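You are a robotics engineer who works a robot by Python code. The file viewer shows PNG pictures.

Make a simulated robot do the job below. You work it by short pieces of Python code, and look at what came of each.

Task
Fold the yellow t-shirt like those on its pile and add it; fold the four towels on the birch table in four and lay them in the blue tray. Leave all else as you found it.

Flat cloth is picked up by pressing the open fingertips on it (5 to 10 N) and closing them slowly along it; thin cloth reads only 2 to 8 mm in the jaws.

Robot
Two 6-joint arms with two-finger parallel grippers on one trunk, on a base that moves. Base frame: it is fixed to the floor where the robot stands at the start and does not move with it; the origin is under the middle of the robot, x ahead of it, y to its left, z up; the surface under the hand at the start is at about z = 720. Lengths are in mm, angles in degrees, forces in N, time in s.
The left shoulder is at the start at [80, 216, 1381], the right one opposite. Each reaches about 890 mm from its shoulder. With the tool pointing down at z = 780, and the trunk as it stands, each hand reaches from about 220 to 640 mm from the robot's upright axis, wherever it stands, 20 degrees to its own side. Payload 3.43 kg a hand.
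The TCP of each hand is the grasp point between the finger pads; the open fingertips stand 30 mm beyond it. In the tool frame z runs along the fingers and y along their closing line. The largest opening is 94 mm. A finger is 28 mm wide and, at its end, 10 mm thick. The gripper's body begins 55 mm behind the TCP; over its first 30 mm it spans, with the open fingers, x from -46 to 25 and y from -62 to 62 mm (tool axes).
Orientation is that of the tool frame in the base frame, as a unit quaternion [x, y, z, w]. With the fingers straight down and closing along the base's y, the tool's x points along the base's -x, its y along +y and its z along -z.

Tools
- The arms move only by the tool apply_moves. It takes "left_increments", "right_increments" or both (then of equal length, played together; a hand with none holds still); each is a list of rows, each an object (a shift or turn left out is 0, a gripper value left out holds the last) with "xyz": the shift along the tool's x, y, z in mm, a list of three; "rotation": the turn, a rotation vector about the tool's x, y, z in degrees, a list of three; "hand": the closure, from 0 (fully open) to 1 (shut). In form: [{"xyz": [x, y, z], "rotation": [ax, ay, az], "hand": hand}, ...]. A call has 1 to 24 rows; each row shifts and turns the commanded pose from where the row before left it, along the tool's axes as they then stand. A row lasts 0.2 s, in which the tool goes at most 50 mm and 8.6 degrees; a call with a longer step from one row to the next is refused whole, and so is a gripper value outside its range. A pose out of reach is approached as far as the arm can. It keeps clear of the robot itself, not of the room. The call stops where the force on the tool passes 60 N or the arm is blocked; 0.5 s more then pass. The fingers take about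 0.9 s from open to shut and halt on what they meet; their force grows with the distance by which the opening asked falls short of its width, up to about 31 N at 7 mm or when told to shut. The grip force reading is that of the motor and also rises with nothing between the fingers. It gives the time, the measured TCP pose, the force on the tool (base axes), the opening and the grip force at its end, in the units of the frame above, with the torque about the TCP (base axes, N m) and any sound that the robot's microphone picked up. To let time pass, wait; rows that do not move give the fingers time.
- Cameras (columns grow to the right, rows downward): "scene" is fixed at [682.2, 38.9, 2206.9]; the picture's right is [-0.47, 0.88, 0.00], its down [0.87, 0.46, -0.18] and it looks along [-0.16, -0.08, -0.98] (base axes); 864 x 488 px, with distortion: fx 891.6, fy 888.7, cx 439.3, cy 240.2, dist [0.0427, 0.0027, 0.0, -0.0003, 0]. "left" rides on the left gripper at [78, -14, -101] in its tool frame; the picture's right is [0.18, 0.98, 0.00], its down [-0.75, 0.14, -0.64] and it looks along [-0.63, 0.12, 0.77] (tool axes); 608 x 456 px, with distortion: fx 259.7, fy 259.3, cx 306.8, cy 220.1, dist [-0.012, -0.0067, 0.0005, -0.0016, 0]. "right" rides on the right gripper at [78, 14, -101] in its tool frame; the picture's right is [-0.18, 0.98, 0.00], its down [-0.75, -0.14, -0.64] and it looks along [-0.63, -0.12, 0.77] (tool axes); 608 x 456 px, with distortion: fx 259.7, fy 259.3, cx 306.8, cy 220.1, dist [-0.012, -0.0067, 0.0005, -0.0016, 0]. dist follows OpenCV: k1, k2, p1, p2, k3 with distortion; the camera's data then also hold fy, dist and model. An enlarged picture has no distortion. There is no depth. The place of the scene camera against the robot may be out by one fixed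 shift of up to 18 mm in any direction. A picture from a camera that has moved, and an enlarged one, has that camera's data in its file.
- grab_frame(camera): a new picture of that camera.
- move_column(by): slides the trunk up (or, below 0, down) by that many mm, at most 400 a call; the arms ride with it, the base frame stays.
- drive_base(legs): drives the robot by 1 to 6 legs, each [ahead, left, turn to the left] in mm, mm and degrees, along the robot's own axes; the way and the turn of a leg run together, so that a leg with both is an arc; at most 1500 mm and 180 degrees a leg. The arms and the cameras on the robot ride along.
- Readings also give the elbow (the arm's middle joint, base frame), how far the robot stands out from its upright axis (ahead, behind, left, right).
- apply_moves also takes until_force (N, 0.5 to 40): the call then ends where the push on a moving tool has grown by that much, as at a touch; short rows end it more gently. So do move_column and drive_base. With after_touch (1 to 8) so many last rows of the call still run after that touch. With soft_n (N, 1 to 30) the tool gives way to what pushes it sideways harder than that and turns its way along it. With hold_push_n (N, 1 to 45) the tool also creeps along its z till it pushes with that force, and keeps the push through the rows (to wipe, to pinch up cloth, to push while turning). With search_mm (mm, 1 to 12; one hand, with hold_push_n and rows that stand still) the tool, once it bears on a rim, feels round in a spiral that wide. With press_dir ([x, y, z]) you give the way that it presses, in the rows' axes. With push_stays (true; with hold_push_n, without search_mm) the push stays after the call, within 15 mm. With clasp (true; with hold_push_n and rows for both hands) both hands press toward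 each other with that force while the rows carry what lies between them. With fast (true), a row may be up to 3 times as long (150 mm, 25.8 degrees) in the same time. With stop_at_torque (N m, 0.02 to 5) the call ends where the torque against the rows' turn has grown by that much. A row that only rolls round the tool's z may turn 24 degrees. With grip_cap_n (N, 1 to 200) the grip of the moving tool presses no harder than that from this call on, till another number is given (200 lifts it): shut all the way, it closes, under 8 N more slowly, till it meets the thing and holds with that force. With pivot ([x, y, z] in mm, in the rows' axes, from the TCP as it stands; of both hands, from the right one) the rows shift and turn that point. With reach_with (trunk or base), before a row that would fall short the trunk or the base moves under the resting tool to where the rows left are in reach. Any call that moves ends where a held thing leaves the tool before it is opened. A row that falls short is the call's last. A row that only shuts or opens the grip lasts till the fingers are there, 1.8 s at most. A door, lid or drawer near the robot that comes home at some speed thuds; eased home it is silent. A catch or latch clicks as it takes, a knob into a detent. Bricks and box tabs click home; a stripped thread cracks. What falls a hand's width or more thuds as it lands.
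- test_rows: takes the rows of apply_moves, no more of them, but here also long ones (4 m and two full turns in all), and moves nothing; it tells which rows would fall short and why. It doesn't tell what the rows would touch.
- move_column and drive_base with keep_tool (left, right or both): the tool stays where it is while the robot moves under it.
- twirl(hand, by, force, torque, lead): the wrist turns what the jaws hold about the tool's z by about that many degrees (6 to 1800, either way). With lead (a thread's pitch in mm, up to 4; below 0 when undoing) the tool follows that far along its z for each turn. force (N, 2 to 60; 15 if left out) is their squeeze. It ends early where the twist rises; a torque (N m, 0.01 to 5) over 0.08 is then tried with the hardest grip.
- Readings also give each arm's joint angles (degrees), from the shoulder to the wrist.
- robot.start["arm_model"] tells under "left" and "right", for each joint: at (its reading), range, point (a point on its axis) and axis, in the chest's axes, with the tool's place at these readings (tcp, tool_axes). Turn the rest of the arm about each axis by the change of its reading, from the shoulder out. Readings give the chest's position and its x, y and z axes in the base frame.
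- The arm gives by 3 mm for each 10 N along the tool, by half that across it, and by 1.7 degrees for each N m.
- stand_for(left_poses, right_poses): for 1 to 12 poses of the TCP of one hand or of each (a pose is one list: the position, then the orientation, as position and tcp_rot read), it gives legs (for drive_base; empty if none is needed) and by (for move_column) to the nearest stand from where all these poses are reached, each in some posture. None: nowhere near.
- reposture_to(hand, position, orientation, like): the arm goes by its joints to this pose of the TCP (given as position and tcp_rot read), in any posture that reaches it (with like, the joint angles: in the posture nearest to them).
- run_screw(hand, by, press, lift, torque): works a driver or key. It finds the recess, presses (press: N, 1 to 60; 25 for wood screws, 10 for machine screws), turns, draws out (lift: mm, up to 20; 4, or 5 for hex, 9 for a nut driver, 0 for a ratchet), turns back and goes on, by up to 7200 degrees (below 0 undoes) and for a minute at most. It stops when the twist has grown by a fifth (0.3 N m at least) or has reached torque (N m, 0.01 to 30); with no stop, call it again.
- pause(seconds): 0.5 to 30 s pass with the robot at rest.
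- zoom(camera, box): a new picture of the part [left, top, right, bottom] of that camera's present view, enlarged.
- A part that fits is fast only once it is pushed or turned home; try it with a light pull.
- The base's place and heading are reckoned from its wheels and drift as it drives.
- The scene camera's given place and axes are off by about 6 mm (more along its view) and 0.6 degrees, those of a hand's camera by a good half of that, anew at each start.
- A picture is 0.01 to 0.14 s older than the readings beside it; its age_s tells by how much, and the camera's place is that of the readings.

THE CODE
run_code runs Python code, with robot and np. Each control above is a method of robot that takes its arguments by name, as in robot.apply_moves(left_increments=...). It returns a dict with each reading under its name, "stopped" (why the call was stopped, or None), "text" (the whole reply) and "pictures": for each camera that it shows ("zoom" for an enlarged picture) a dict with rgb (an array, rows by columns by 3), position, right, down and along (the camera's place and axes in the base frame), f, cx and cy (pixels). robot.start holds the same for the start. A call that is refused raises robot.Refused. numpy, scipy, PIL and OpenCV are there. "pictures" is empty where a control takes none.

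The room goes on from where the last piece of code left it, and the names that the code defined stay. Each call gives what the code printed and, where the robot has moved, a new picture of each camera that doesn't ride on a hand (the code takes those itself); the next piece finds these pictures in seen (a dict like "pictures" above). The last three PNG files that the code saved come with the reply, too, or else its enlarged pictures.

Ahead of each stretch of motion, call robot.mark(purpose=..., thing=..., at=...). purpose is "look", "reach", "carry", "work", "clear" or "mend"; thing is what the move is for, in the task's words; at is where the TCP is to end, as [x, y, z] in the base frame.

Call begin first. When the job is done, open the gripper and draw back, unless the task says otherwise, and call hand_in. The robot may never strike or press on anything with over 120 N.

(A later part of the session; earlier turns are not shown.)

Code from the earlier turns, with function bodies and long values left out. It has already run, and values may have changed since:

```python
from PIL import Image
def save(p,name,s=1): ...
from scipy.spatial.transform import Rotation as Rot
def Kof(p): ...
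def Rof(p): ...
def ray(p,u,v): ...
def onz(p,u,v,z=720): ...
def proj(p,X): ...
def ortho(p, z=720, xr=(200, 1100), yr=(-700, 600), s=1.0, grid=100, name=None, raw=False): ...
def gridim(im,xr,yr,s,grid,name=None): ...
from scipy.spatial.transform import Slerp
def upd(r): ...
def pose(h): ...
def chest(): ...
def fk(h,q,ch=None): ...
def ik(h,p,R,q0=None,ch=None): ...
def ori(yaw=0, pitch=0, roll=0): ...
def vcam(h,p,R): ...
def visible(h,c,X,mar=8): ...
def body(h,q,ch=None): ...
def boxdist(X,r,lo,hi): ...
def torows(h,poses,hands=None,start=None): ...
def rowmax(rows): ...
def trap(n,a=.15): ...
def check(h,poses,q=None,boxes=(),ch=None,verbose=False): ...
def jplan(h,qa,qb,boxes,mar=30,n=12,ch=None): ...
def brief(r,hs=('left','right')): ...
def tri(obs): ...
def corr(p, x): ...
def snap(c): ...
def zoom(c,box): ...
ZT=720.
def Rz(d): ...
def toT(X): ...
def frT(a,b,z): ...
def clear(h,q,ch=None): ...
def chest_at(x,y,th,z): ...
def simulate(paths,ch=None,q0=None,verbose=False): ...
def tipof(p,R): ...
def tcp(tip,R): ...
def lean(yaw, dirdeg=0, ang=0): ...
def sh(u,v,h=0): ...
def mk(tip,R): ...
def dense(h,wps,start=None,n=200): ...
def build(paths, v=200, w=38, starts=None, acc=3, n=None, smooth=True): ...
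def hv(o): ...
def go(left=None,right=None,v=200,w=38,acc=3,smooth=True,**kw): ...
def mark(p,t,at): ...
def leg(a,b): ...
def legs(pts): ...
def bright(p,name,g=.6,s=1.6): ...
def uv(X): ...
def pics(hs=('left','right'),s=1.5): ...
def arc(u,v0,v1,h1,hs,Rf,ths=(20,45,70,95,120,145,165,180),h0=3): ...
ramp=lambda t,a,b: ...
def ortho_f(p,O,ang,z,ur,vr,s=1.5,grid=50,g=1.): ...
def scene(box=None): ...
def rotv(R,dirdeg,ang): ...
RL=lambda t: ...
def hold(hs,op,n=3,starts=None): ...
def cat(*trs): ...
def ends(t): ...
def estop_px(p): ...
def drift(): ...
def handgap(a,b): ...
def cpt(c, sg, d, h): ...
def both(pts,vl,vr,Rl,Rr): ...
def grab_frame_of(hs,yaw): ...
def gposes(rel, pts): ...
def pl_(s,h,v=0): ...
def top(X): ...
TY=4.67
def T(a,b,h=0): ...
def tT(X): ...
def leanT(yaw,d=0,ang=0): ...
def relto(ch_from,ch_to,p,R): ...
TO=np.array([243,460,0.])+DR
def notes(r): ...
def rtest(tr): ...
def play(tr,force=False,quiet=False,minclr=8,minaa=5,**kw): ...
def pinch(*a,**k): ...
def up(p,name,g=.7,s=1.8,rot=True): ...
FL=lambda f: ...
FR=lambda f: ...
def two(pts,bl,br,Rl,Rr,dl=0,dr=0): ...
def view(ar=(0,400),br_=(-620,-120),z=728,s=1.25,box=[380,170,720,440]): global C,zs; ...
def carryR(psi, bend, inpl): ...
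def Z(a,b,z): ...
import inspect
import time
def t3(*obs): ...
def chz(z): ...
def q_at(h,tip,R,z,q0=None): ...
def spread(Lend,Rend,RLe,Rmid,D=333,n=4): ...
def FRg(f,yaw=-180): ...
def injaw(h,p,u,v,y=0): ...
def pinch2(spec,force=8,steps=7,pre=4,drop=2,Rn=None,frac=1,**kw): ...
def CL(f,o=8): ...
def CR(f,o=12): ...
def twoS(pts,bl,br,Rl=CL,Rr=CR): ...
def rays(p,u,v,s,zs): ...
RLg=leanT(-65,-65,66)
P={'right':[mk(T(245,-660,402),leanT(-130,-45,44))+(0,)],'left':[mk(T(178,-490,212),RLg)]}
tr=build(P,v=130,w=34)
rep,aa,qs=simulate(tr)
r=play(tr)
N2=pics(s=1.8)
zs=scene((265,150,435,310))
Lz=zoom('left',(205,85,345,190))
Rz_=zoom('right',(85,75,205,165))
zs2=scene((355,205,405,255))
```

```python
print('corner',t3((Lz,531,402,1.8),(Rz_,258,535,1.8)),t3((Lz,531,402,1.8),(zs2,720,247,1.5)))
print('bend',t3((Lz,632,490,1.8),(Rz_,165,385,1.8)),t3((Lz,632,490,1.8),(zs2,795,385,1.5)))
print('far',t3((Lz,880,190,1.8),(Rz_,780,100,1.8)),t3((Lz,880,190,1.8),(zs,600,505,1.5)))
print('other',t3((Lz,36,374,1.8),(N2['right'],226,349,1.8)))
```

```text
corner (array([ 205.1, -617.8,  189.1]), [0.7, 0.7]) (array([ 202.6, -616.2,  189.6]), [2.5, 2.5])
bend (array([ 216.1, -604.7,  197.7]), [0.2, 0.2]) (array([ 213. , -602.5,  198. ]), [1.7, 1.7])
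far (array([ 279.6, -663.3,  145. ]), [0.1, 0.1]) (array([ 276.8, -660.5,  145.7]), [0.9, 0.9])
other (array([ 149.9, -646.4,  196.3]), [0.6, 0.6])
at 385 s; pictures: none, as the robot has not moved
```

```python
R0=leanT(-48,-48,62);n_=T(.743,.669,0)-T(0,0,0)
RLg=min([R0@Rz(d) for d in(-20,20)],key=lambda R:R[:,0]@n_)
tgt=T(229,-627,188)
P={'left':[mk(tgt-RLg[:,2]*62,RLg),mk(tgt,RLg)]}
tr=build(P,v=120,w=30);rep,aa,qs=simulate(tr);print(rep,aa,qs,rtest(tr))
for X in[(205,-618,189),(216,-605,198),(280,-663,145),(150,-646,196)]: print((RLg.T@(T(*X)-tgt)).round(0))
```

```text
{'left': {'err': np.float64(0.0), 'dq': np.float64(16.3), 'clr': (143, 'shelf', 0)}} 97 {'left': array([-29. ,  -5.3,   0. ,  78.8,  53.3, -20.8, -40.5]), 'right': array([ -35.7,    6.8,    0. ,  115.5,  -45.5, -106.5,  145.5])} every row is in reach
[ 13.  -8. -21.]
[  1.   6. -27.]
[ 4. 16. 74.]
[ 35. -63. -38.]
at 385 s; pictures: scene
```

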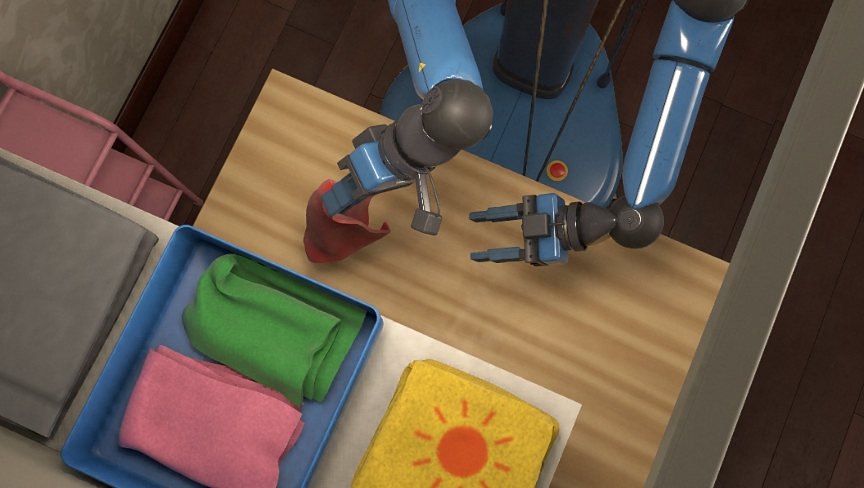

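```python
tgt=tgt+RLg[:,1]*2
P={'left':[mk(tgt-RLg[:,2]*62,RLg)+(42,),mk(tgt,RLg)+(42,)]}
r=go(**P,v=110,w=28);brief(r,('left',))
Lz=zoom('left',(215,90,395,225));up(Lz,'a.png',g=.45)
zs2=scene((335,185,435,260));up(zs2,'c.png',s=1.5,g=.6)
```

```text
{'left': (0.0, 15.0, (143, 'shelf', 0))} arms 98 rows 11
t 387.9 stopped None
  left [ 503.  -126.3  922.1] F [1.6, 3.2, 3.1] open 42.0 g 0.1 q [-28.5  -5.4   0.   78.9  54.  -21.6 -41.7]
  chest [38.0, -102.0, 1508.2]
at 388 s; pictures: scene, a.png, c.png
```

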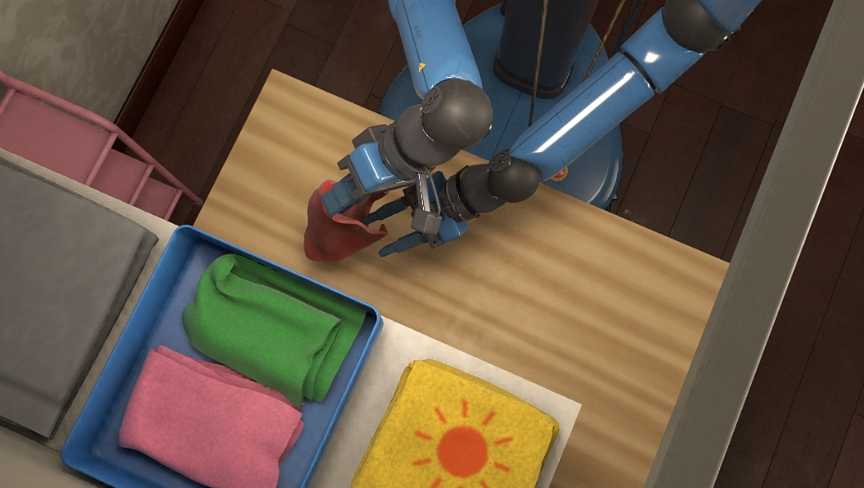

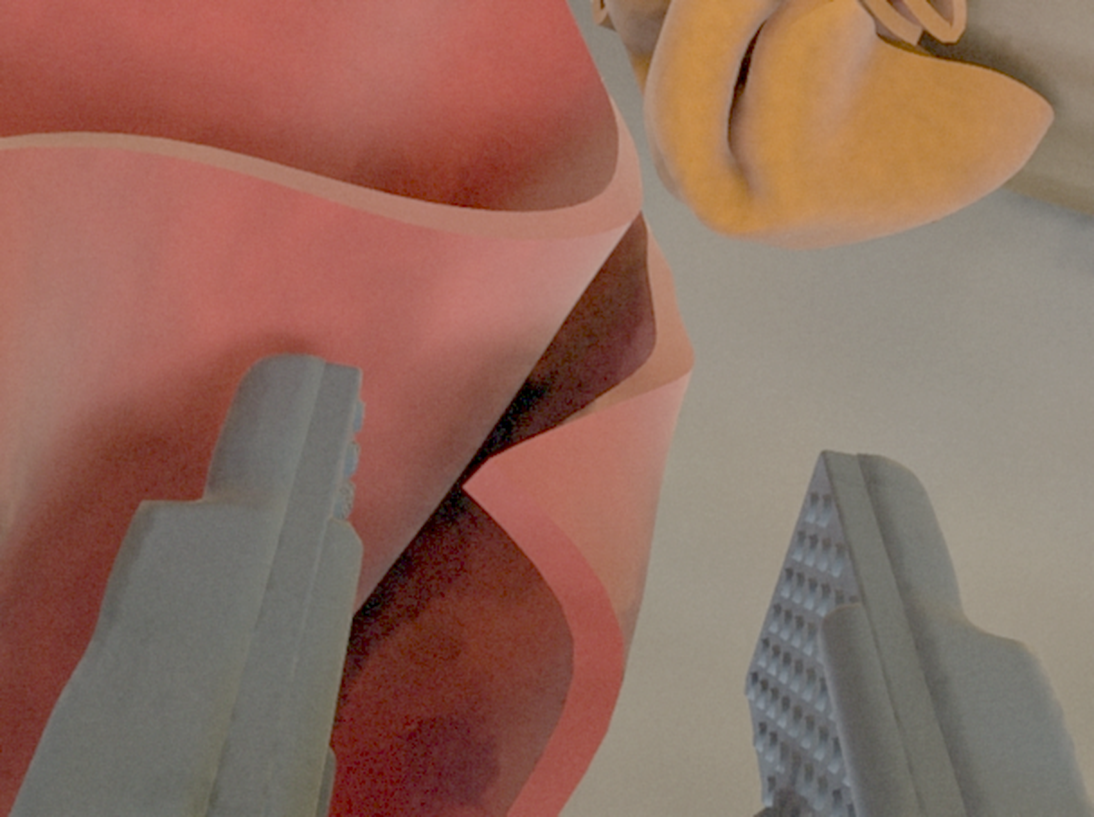

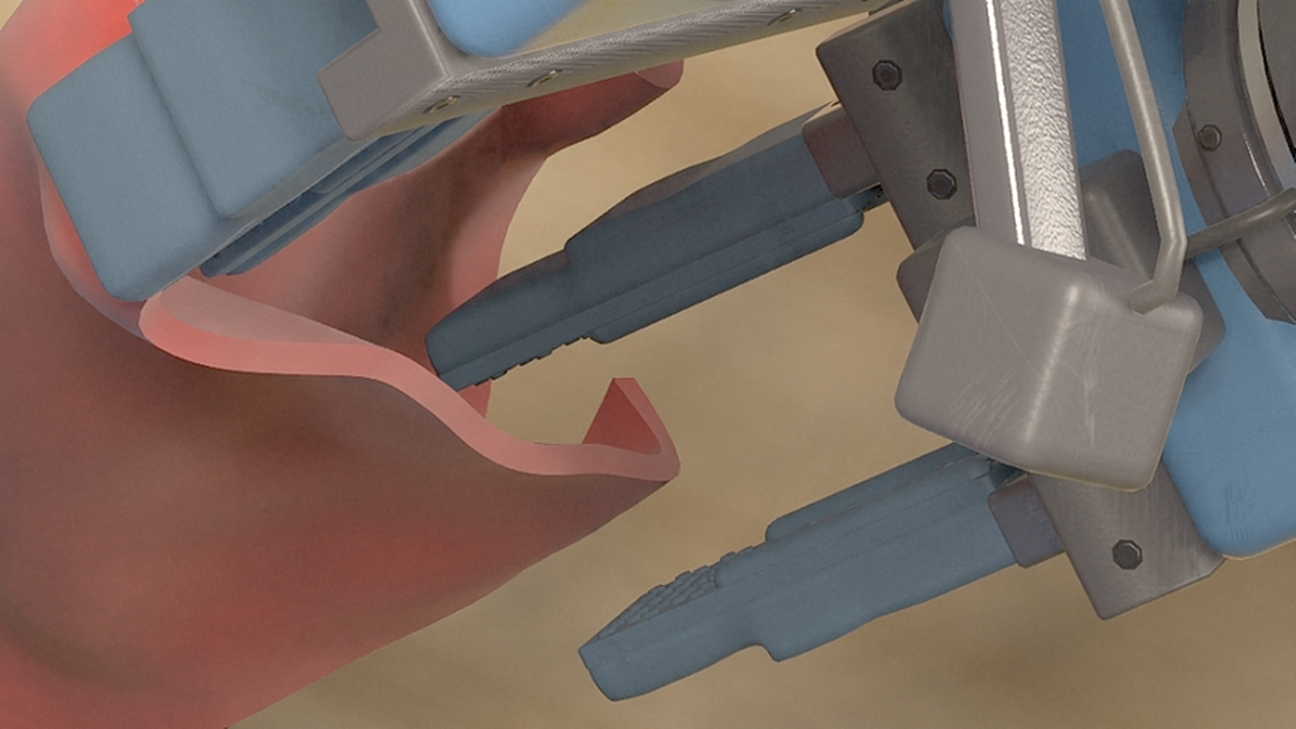

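```python
t0=tipof(*pose('left'))
tr={'left':[mk(t0,RLg)+(max(0,42*(1-k/5)),) for k in range(1,9)]}
r=play(tr);brief(r)
Lz=zoom('left',(215,90,395,225));up(Lz,'a.png',g=.45)
def FRr(f,o=22): return rotv(leanT(-90,90,o),TY,f)
bl,br=-488,-712
sl=Slerp([0,1],Rot.from_matrix([pose('right')[1],FRr(20)]))
P=spread(T(88,bl,292),T(88,br,292),FL(20),[sl(s).as_matrix() for s in(.25,.5,.75,1)])
tr=build(P,v=140,w=36);rep,aa,qs=simulate(tr);print(rep,aa,qs,rtest(tr))
pts=[(98,256,20),(130,222,21),(210,138,24),(290,62,28),(325,32,31)]
tr2=build(two(pts,bl,br,FL,FRr),v=150,starts=ends(tr));rep,aa,qs2=simulate(tr2,q0=qs);print(rep,aa,qs2,rtest(cat(tr,tr2)))
```

```text
{'left': (0.0, 0.6, (144, 'shelf', 0))} arms 101 rows 8
t 390.0 stopped None
  left [ 502.5 -126.6  921.8] F [2.5, 3.0, 2.7] open 5.6 g 30.3 q [-28.7  -5.5   0.   78.7  55.1 -20.7 -42.2]
  right [ 524.6 -164.4 1143.6] F [-1.7, -0.1, 1.2] open 6.2 g 5.2 q [ -35.7    6.8    0.   115.6  -45.5 -106.5  145.4]
  chest [37.9, -102.0, 1508.2]
{'left': {'err': np.float64(23.7), 'dq': np.float64(11.8), 'clr': (103, 'shelf', 13)}, 'right': {'err': np.float64(73.4), 'dq': np.float64(2.8), 'clr': (66, 'trayF', 0)}} 65 {'left': array([   1.5,   -0.7,    0. ,   93.1,   57.4, -115. , -133.4]), 'right': array([ -23. ,   -6.8,    0. ,  111.3,  -20. , -115. ,  142.7])} left hand would fall short: row 15, 16, 17 (row 15: joint 5 at its end (1 is at the shoulder); short by 6.0 mm and 3.0 degrees; no clear posture reaches the last pose from here; it does with the base 71.0 mm ahead and 71.0 to the left; it does with the tool turned by [10.0, -9.0, 6.0] degrees about the base axes; with reach_with the robot looks for a place from which the rows are in reach)
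right hand would fall short: row 5, 6, 7, 8, 9, 10, 11, 12, 13, 14, 15 (row 5: joint 5 at its end (1 is at the shoulder); short by 9.0 mm and 3.0 degrees; no clear posture reaches the last pose from here; it does with the base 0.0 mm ahead and 300.0 to the left; it does with the tool turned by [7.0, -27.0, 12.0] degrees about the base axes; with reach_with the robot looks for a place from which the rows are in reach)
{'left': {'err': np.float64(121.8), 'dq': np.float64(27.1), 'clr': (44, 'shelf', 5)}, 'right': {'err': np.float64(72.4), 'dq': np.float64(24.1), 'clr': (15, 'shelf', 8)}} 66 {'left': array([  -1.3,   35.1,    0. ,   14.5,   44.8,  -61.5, -172. ]), 'right': array([-14.3,  37.9,   0. ,  12.5, -22.3, -56. , 157.9])} left hand would fall short: row 12, 13, 14, 15, 19, 20, 21, 22, 23, 24 (row 12: joint 5 at its end (1 is at the shoulder); short by 6.0 mm and 3.0 degrees; the last pose is in reach with the trunk moved by -300.0 mm; with reach_with the robot looks for a place from which the rows are in reach)
right hand would fall short: row 4, 5, 6, 7, 8, 9, 10, 11, 12, 13, 14, 15, 16, 17, 21, 22, 23, 24 (row 4: joint 5 at its end (1 is at the shoulder); short by 9.0 mm and 3.0 degrees; the last pose is in reach with the trunk moved by -250.0 mm; with reach_with the robot looks for a place from which the rows are in reach)
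at 390 s; pictures: scene, a.png
```

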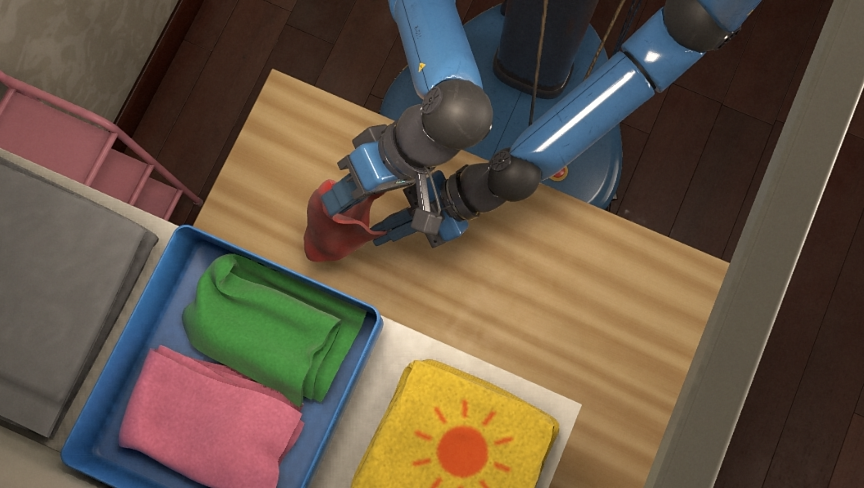

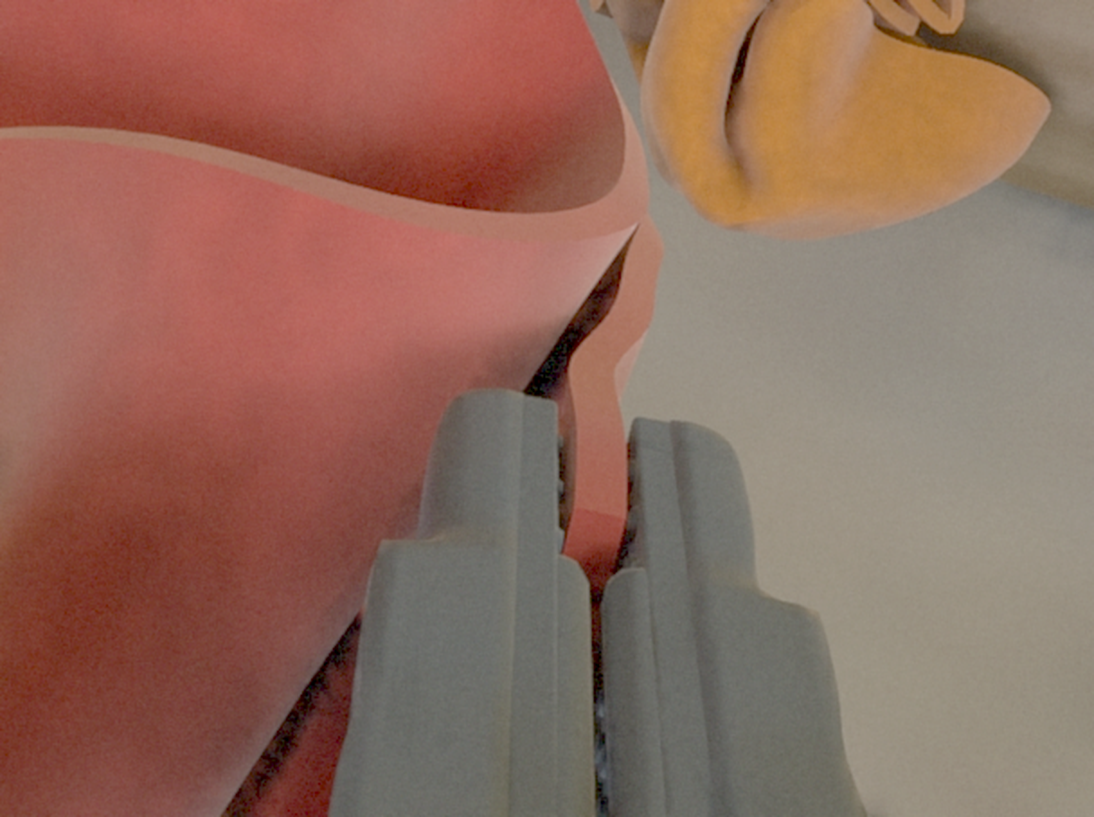

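```python
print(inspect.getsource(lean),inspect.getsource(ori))
R0=np.diag([-1.,1,-1])
print(leanT(0,0,0).round(2),np.abs(leanT(-130,-45,44)-pose('right')[1]).max())
sl=Slerp([0,1],Rot.from_matrix([pose('right')[1],FRr(20)]))
P=spread(T(88,bl,292),T(88,br,292),FL(20),[sl(s).as_matrix() for s in(.25,.5,.75,1)])
tr=build(P,v=140,w=36);rep,aa,qs=simulate(tr);print(rep,aa,qs,rtest(tr))
pts=[(98,256,20),(130,222,21),(210,138,24),(290,62,28),(325,32,31)]
tr2=build(two(pts,bl,br,FL,FRr),v=150,starts=ends(tr));rep,aa,qs2=simulate(tr2,q0=qs);print(rep,aa,qs2,rtest(cat(tr,tr2)))
```

```text
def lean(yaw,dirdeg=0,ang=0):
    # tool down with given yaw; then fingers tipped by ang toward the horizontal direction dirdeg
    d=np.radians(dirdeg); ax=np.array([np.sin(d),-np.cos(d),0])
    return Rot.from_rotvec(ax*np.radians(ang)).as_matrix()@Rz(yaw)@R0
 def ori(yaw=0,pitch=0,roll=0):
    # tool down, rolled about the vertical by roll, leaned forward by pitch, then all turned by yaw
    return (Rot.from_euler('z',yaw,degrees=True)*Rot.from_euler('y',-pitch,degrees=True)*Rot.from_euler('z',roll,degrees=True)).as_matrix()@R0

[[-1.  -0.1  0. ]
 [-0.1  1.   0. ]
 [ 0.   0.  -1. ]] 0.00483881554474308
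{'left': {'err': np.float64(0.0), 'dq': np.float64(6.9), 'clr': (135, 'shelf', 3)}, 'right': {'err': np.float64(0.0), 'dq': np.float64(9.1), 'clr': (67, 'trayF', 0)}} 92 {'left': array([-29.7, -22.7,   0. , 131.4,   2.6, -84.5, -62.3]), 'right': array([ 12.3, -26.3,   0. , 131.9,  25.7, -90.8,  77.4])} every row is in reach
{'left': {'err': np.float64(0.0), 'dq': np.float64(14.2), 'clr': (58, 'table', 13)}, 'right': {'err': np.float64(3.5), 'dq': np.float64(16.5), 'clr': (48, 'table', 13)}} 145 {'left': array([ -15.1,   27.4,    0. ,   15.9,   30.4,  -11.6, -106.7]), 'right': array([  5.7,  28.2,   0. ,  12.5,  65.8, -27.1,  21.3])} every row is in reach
at 390 s; pictures: scene
```

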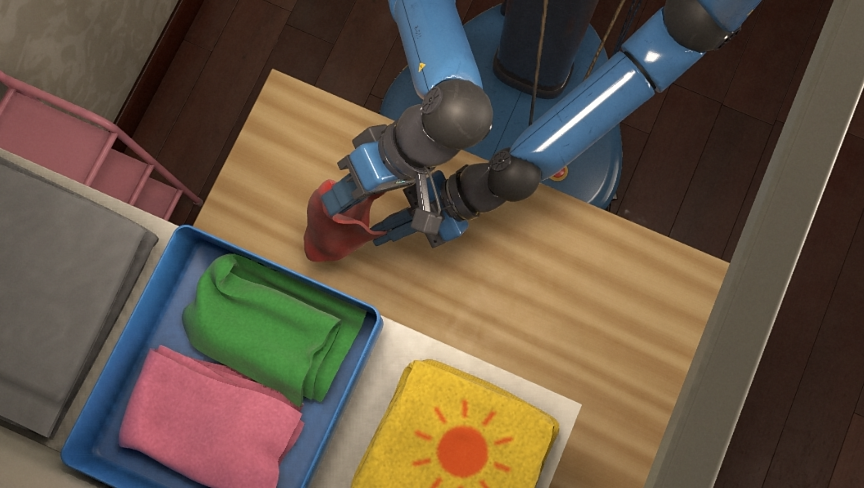

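```python
mark('work','red towel: spread by two corners',P['left'][-1][0])
r=play(tr);brief(r)
time.sleep(1)
N3=pics(s=1.8);zs=scene((290,80,570,280));up(zs,'c.png',s=1.5,g=.6)
```

```text
{'left': (0.0, 6.9, (135, 'shelf', 3)), 'right': (0.0, 9.1, (67, 'trayF', 0))} arms 92 rows 13
t 393.2 stopped None
  left [ 359.9  -13.7 1039.9] F [1.0, -0.8, 0.3] open 3.1 g 22.8 q [-30.  -22.5   0.  131.4   2.4 -84.8 -61.8]
  right [ 379.5 -254.1 1039.5] F [0.6, 2.3, -0.1] open 6.2 g 5.5 q [ 12.2 -26.2   0.  132.2  25.7 -91.2  77.7]
  chest [37.9, -102.0, 1508.2]
at 395 s; pictures: scene, a.png, b.png, c.png
```

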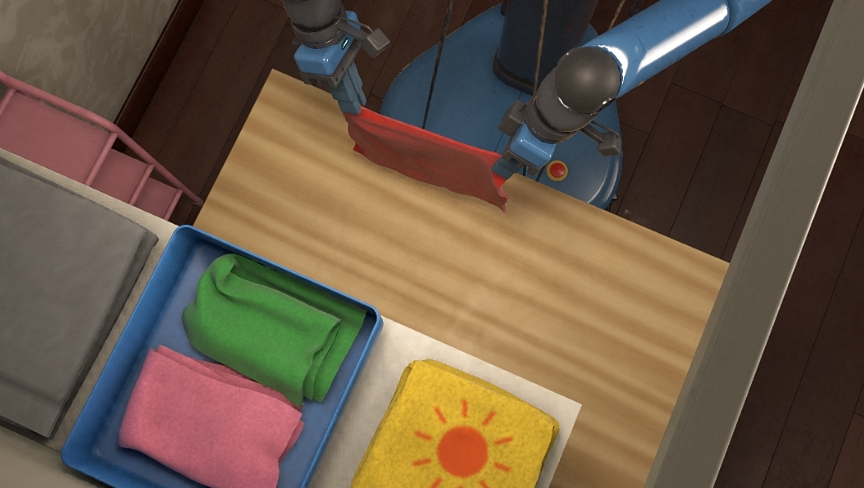

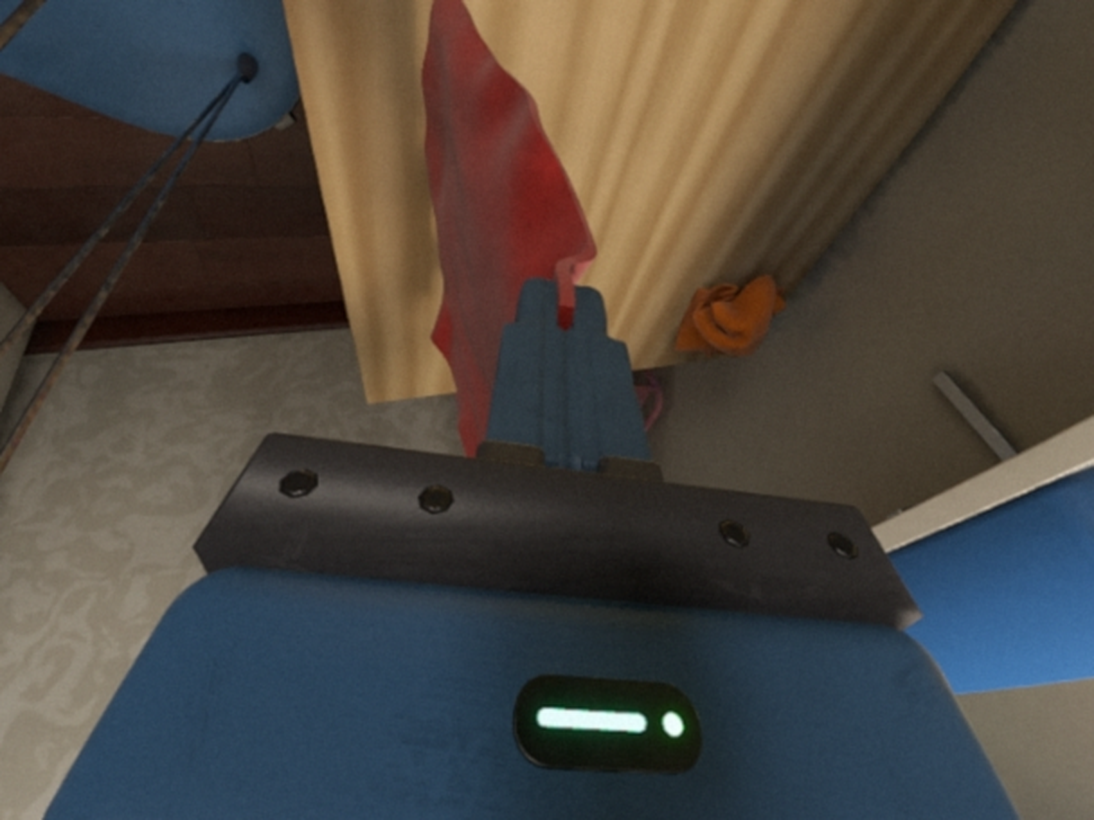

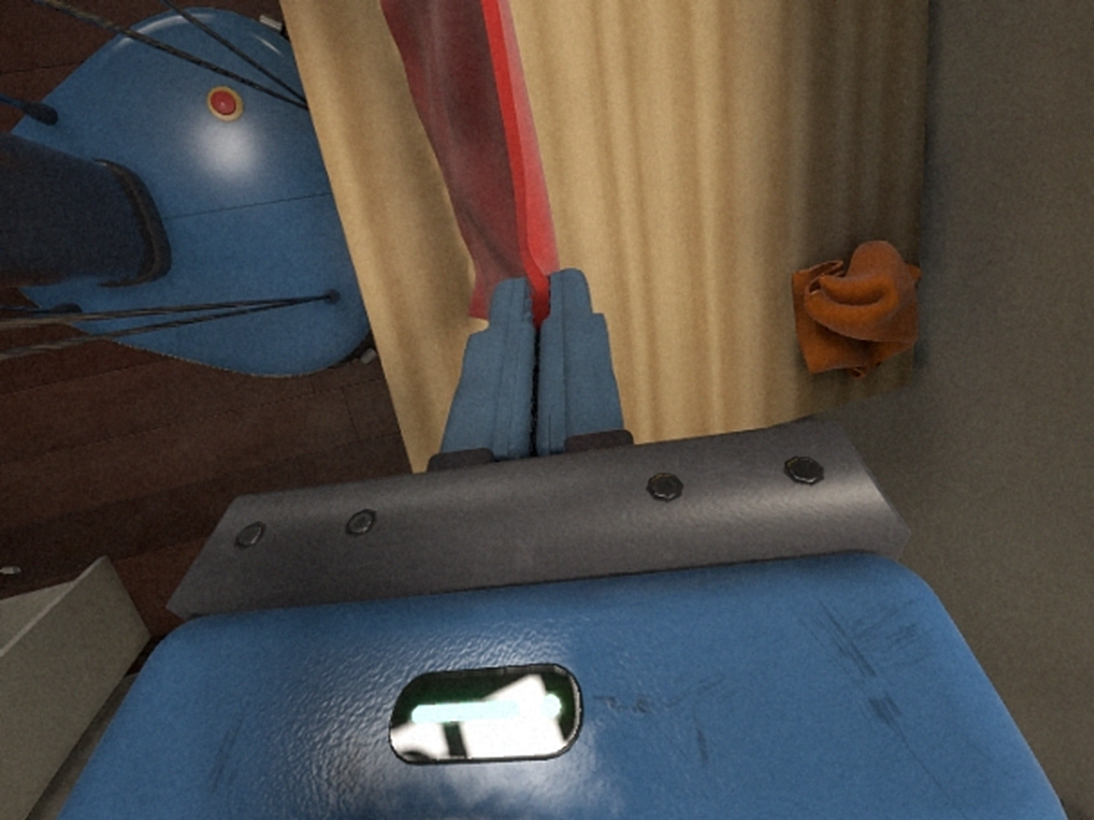

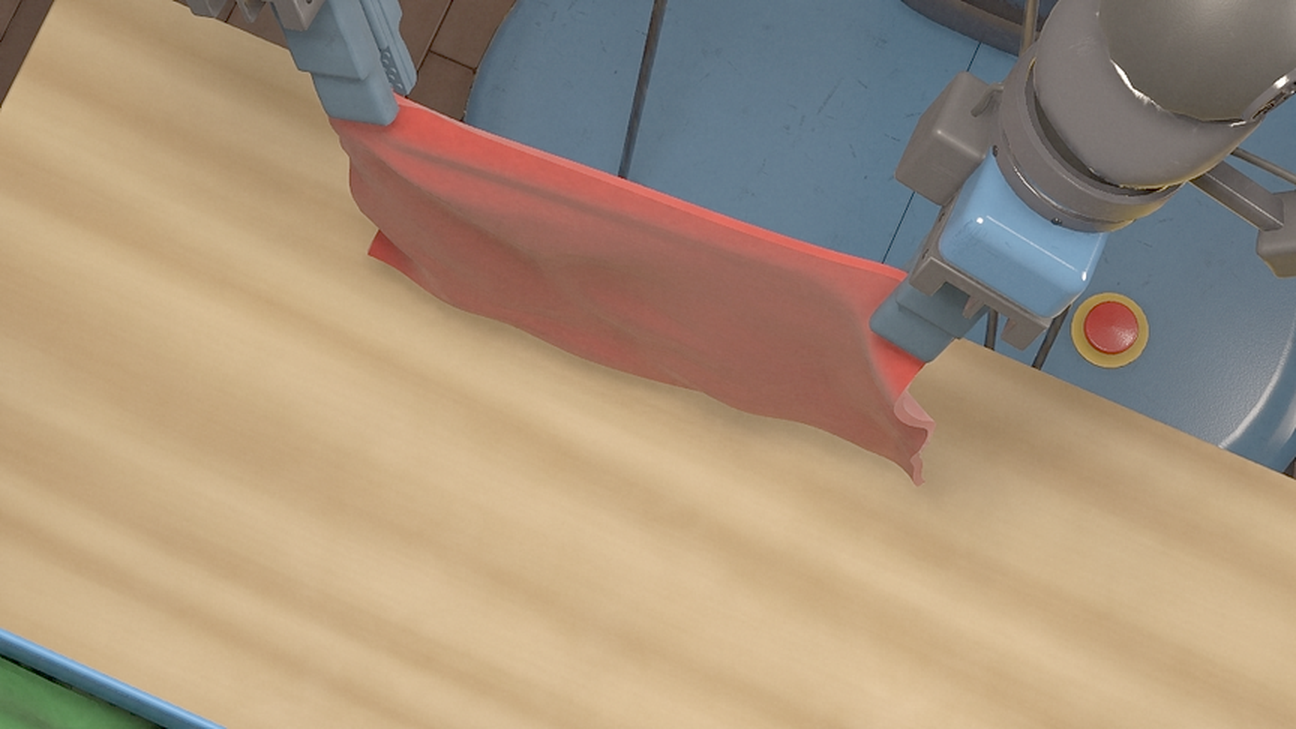

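```python
print(t3((zs,370,255,1.5),(N3['right'],472,317,1.8)),t3((N3['left'],432,338,1.8),(N3['right'],472,317,1.8)))
for h in(20,35,50):print([tT(onz(zs,u/1.5,v/1.5,ZT+h)).round(0) for u,v in[(370,255),(550,340),(750,410),(920,485)]])
Lz=zoom('left',(200,0,360,200));up(Lz,'a.png',g=.6)
Rz_=zoom('right',(190,0,390,200));up(Rz_,'b.png',g=.6)
```

```text
(array([  85.7, -734.5,   43.7]), [0.6, 0.6]) (array([  81.6, -730.2,   77.5]), [1.0, 1.0])
[array([  81., -740.,   20.]), array([  84., -646.,   20.]), array([  77., -548.,   20.]), array([  77., -462.,   20.])]
[array([  84., -737.,   35.]), array([  87., -644.,   35.]), array([  80., -547.,   35.]), array([  81., -461.,   35.])]
[array([  87., -734.,   50.]), array([  90., -642.,   50.]), array([  83., -546.,   50.]), array([  84., -461.,   50.])]
at 396 s; pictures: a.png, b.png
```

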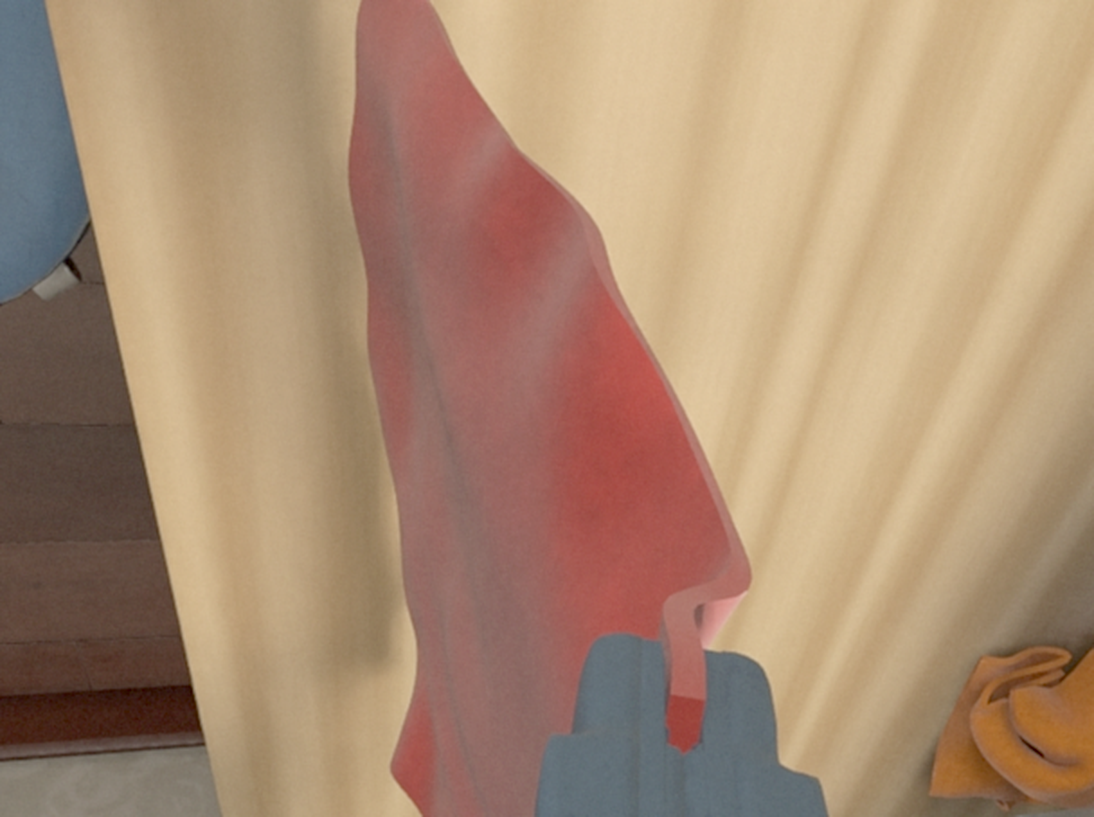

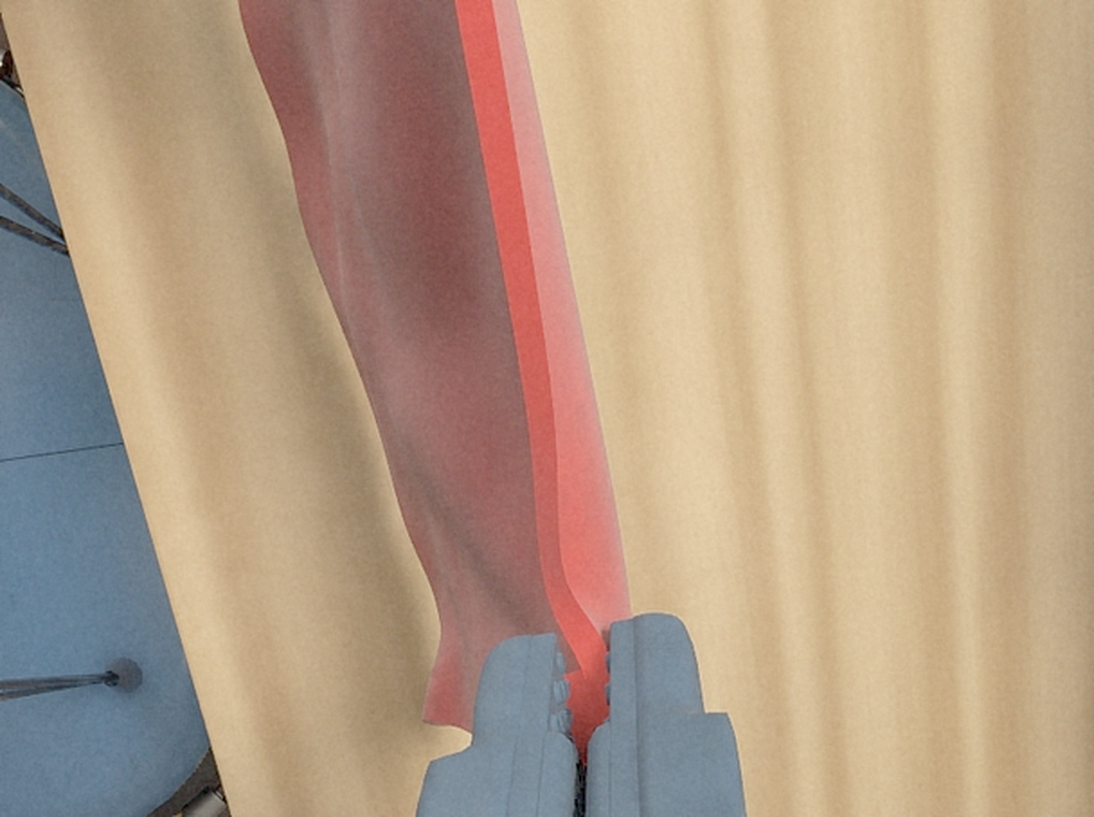

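```python
pts=[(98,262,20),(134,230,21),(214,152,25),(292,82,30),(326,62,33)]
P=two(pts,bl,br,FL,FRr)
mark('work','red towel: lay out flat',P['left'][-1][0])
r=go(**P,v=150);brief(r)
sc=scene((290,110,560,340));im=ortho_f(sc,TO,TY,ZT+4,(30,360),(-800,-400),s=2.4,grid=50,g=.6);Image.fromarray(im).save('c.png')
N4=pics(s=1.8)
```

```text
{'left': (0.0, 10.1, (84, 'table', 13)), 'right': (0.0, 10.6, (72, 'table', 13))} arms 145 rows 14
t 398.8 stopped None
  left [589.9   6.2 805.8] F [1.4, -0.1, 0.6] open 3.1 g 22.4 q [-15.4  15.3   0.   43.7  13.  -24.4 -89.2]
  right [ 611.3 -236.3  805.6] F [-1.0, 2.0, 0.6] open 6.2 g 5.5 q [  6.   15.6   0.   41.5  46.3 -35.8  44.1]
  chest [38.2, -102.1, 1508.2]
at 399 s; pictures: scene, c.png, a.png, b.png
```

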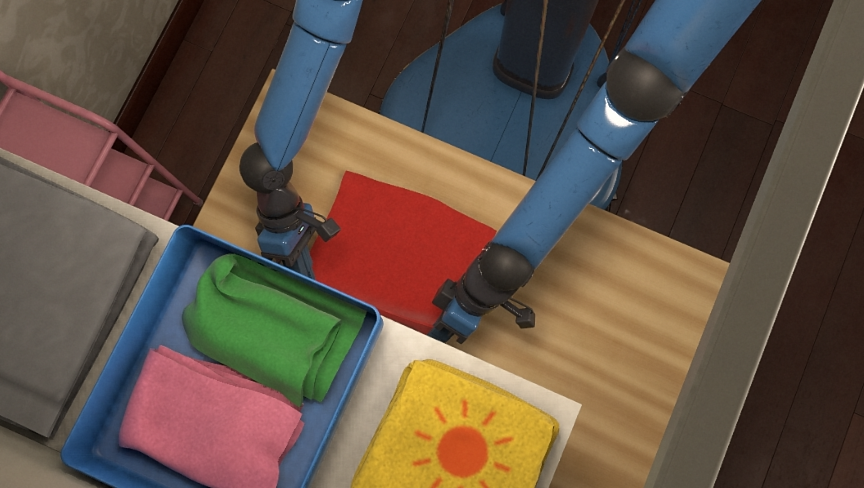

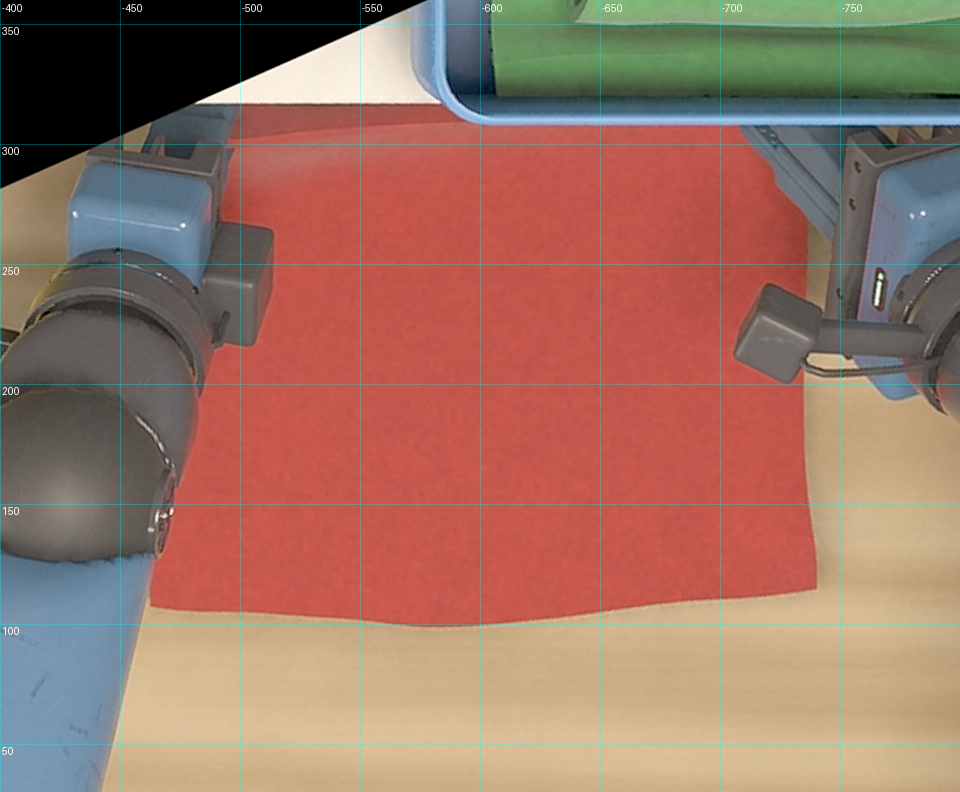

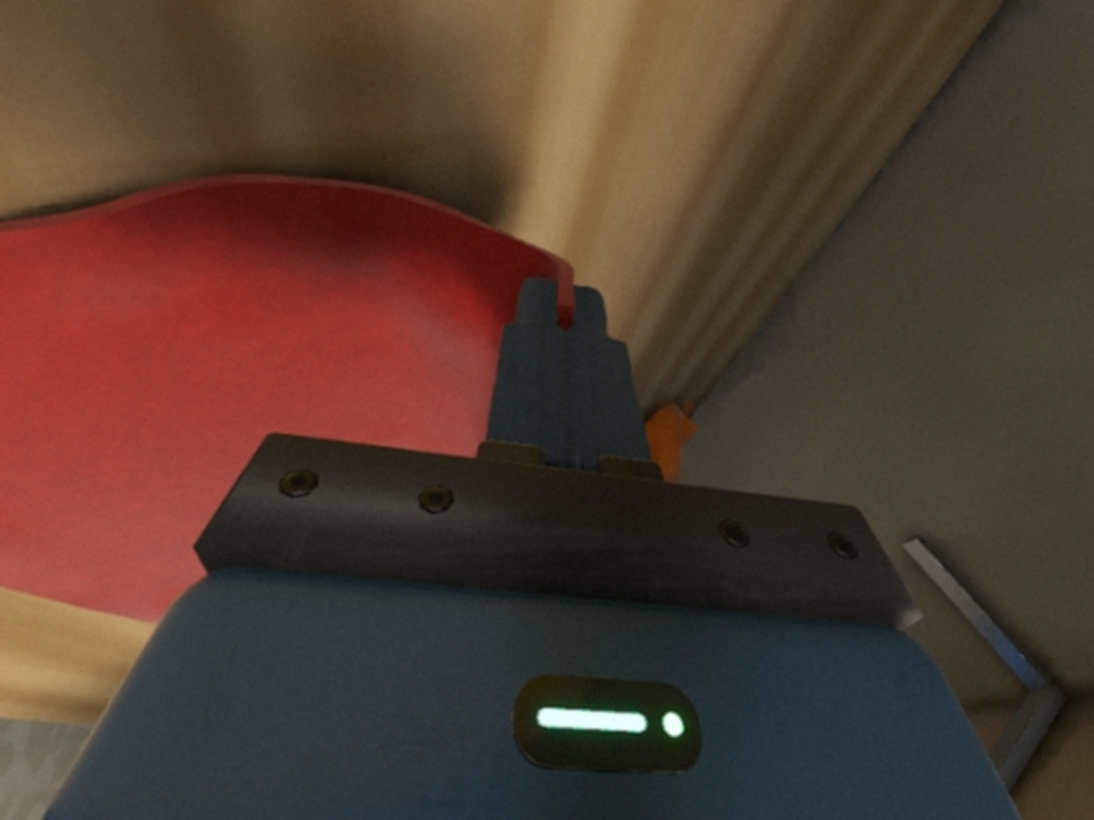

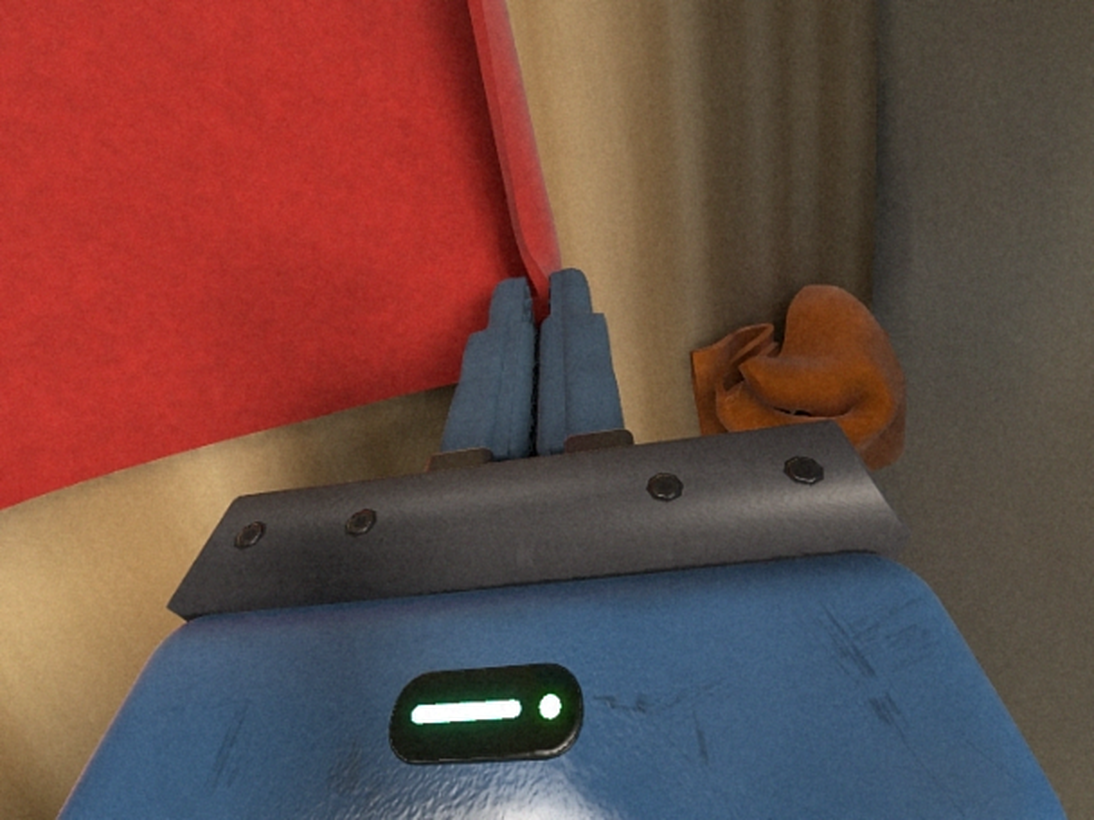

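```python
pts=[(298,94,31,1),(250,108,29,3),(195,88,27,5),(160,52,26,5),(144,21,26,5)]
P={'left':[mk(T(a,bl+d,h),FL(f)) for a,h,f,d in pts],'right':[mk(T(a+d*.6,br+d,h),FRr(f,22-d)) for a,h,f,d in pts]}
mark('work','red towel: first fold',P['left'][-1][0])
r=go(**P,v=130);brief(r)
sc=scene((290,110,560,340));im=ortho_f(sc,TO,TY,ZT+6,(60,300),(-800,-400),s=2.8,grid=25,g=.6);Image.fromarray(im).save('c.png')
N5=pics(s=1.8)
```

```text
{'left': (0.0, 8.6, (55, 'table', 11)), 'right': (0.0, 9.1, (47, 'table', 11))} arms 132 rows 12
t 401.6 stopped None
  left [411.6  -3.2 768. ] F [2.5, -3.2, -0.1] open 3.1 g 23.0 q [-24.6  -8.5   0.   67.    4.7 -29.2 -71.9]
  right [ 435.  -243.1  766.7] F [0.3, 2.0, 2.9] open 6.2 g 5.4 q [  4.5 -10.2   0.   67.6  33.  -37.2  57.9]
  chest [37.7, -102.1, 1508.3]
at 402 s; pictures: scene, c.png, a.png, b.png
```

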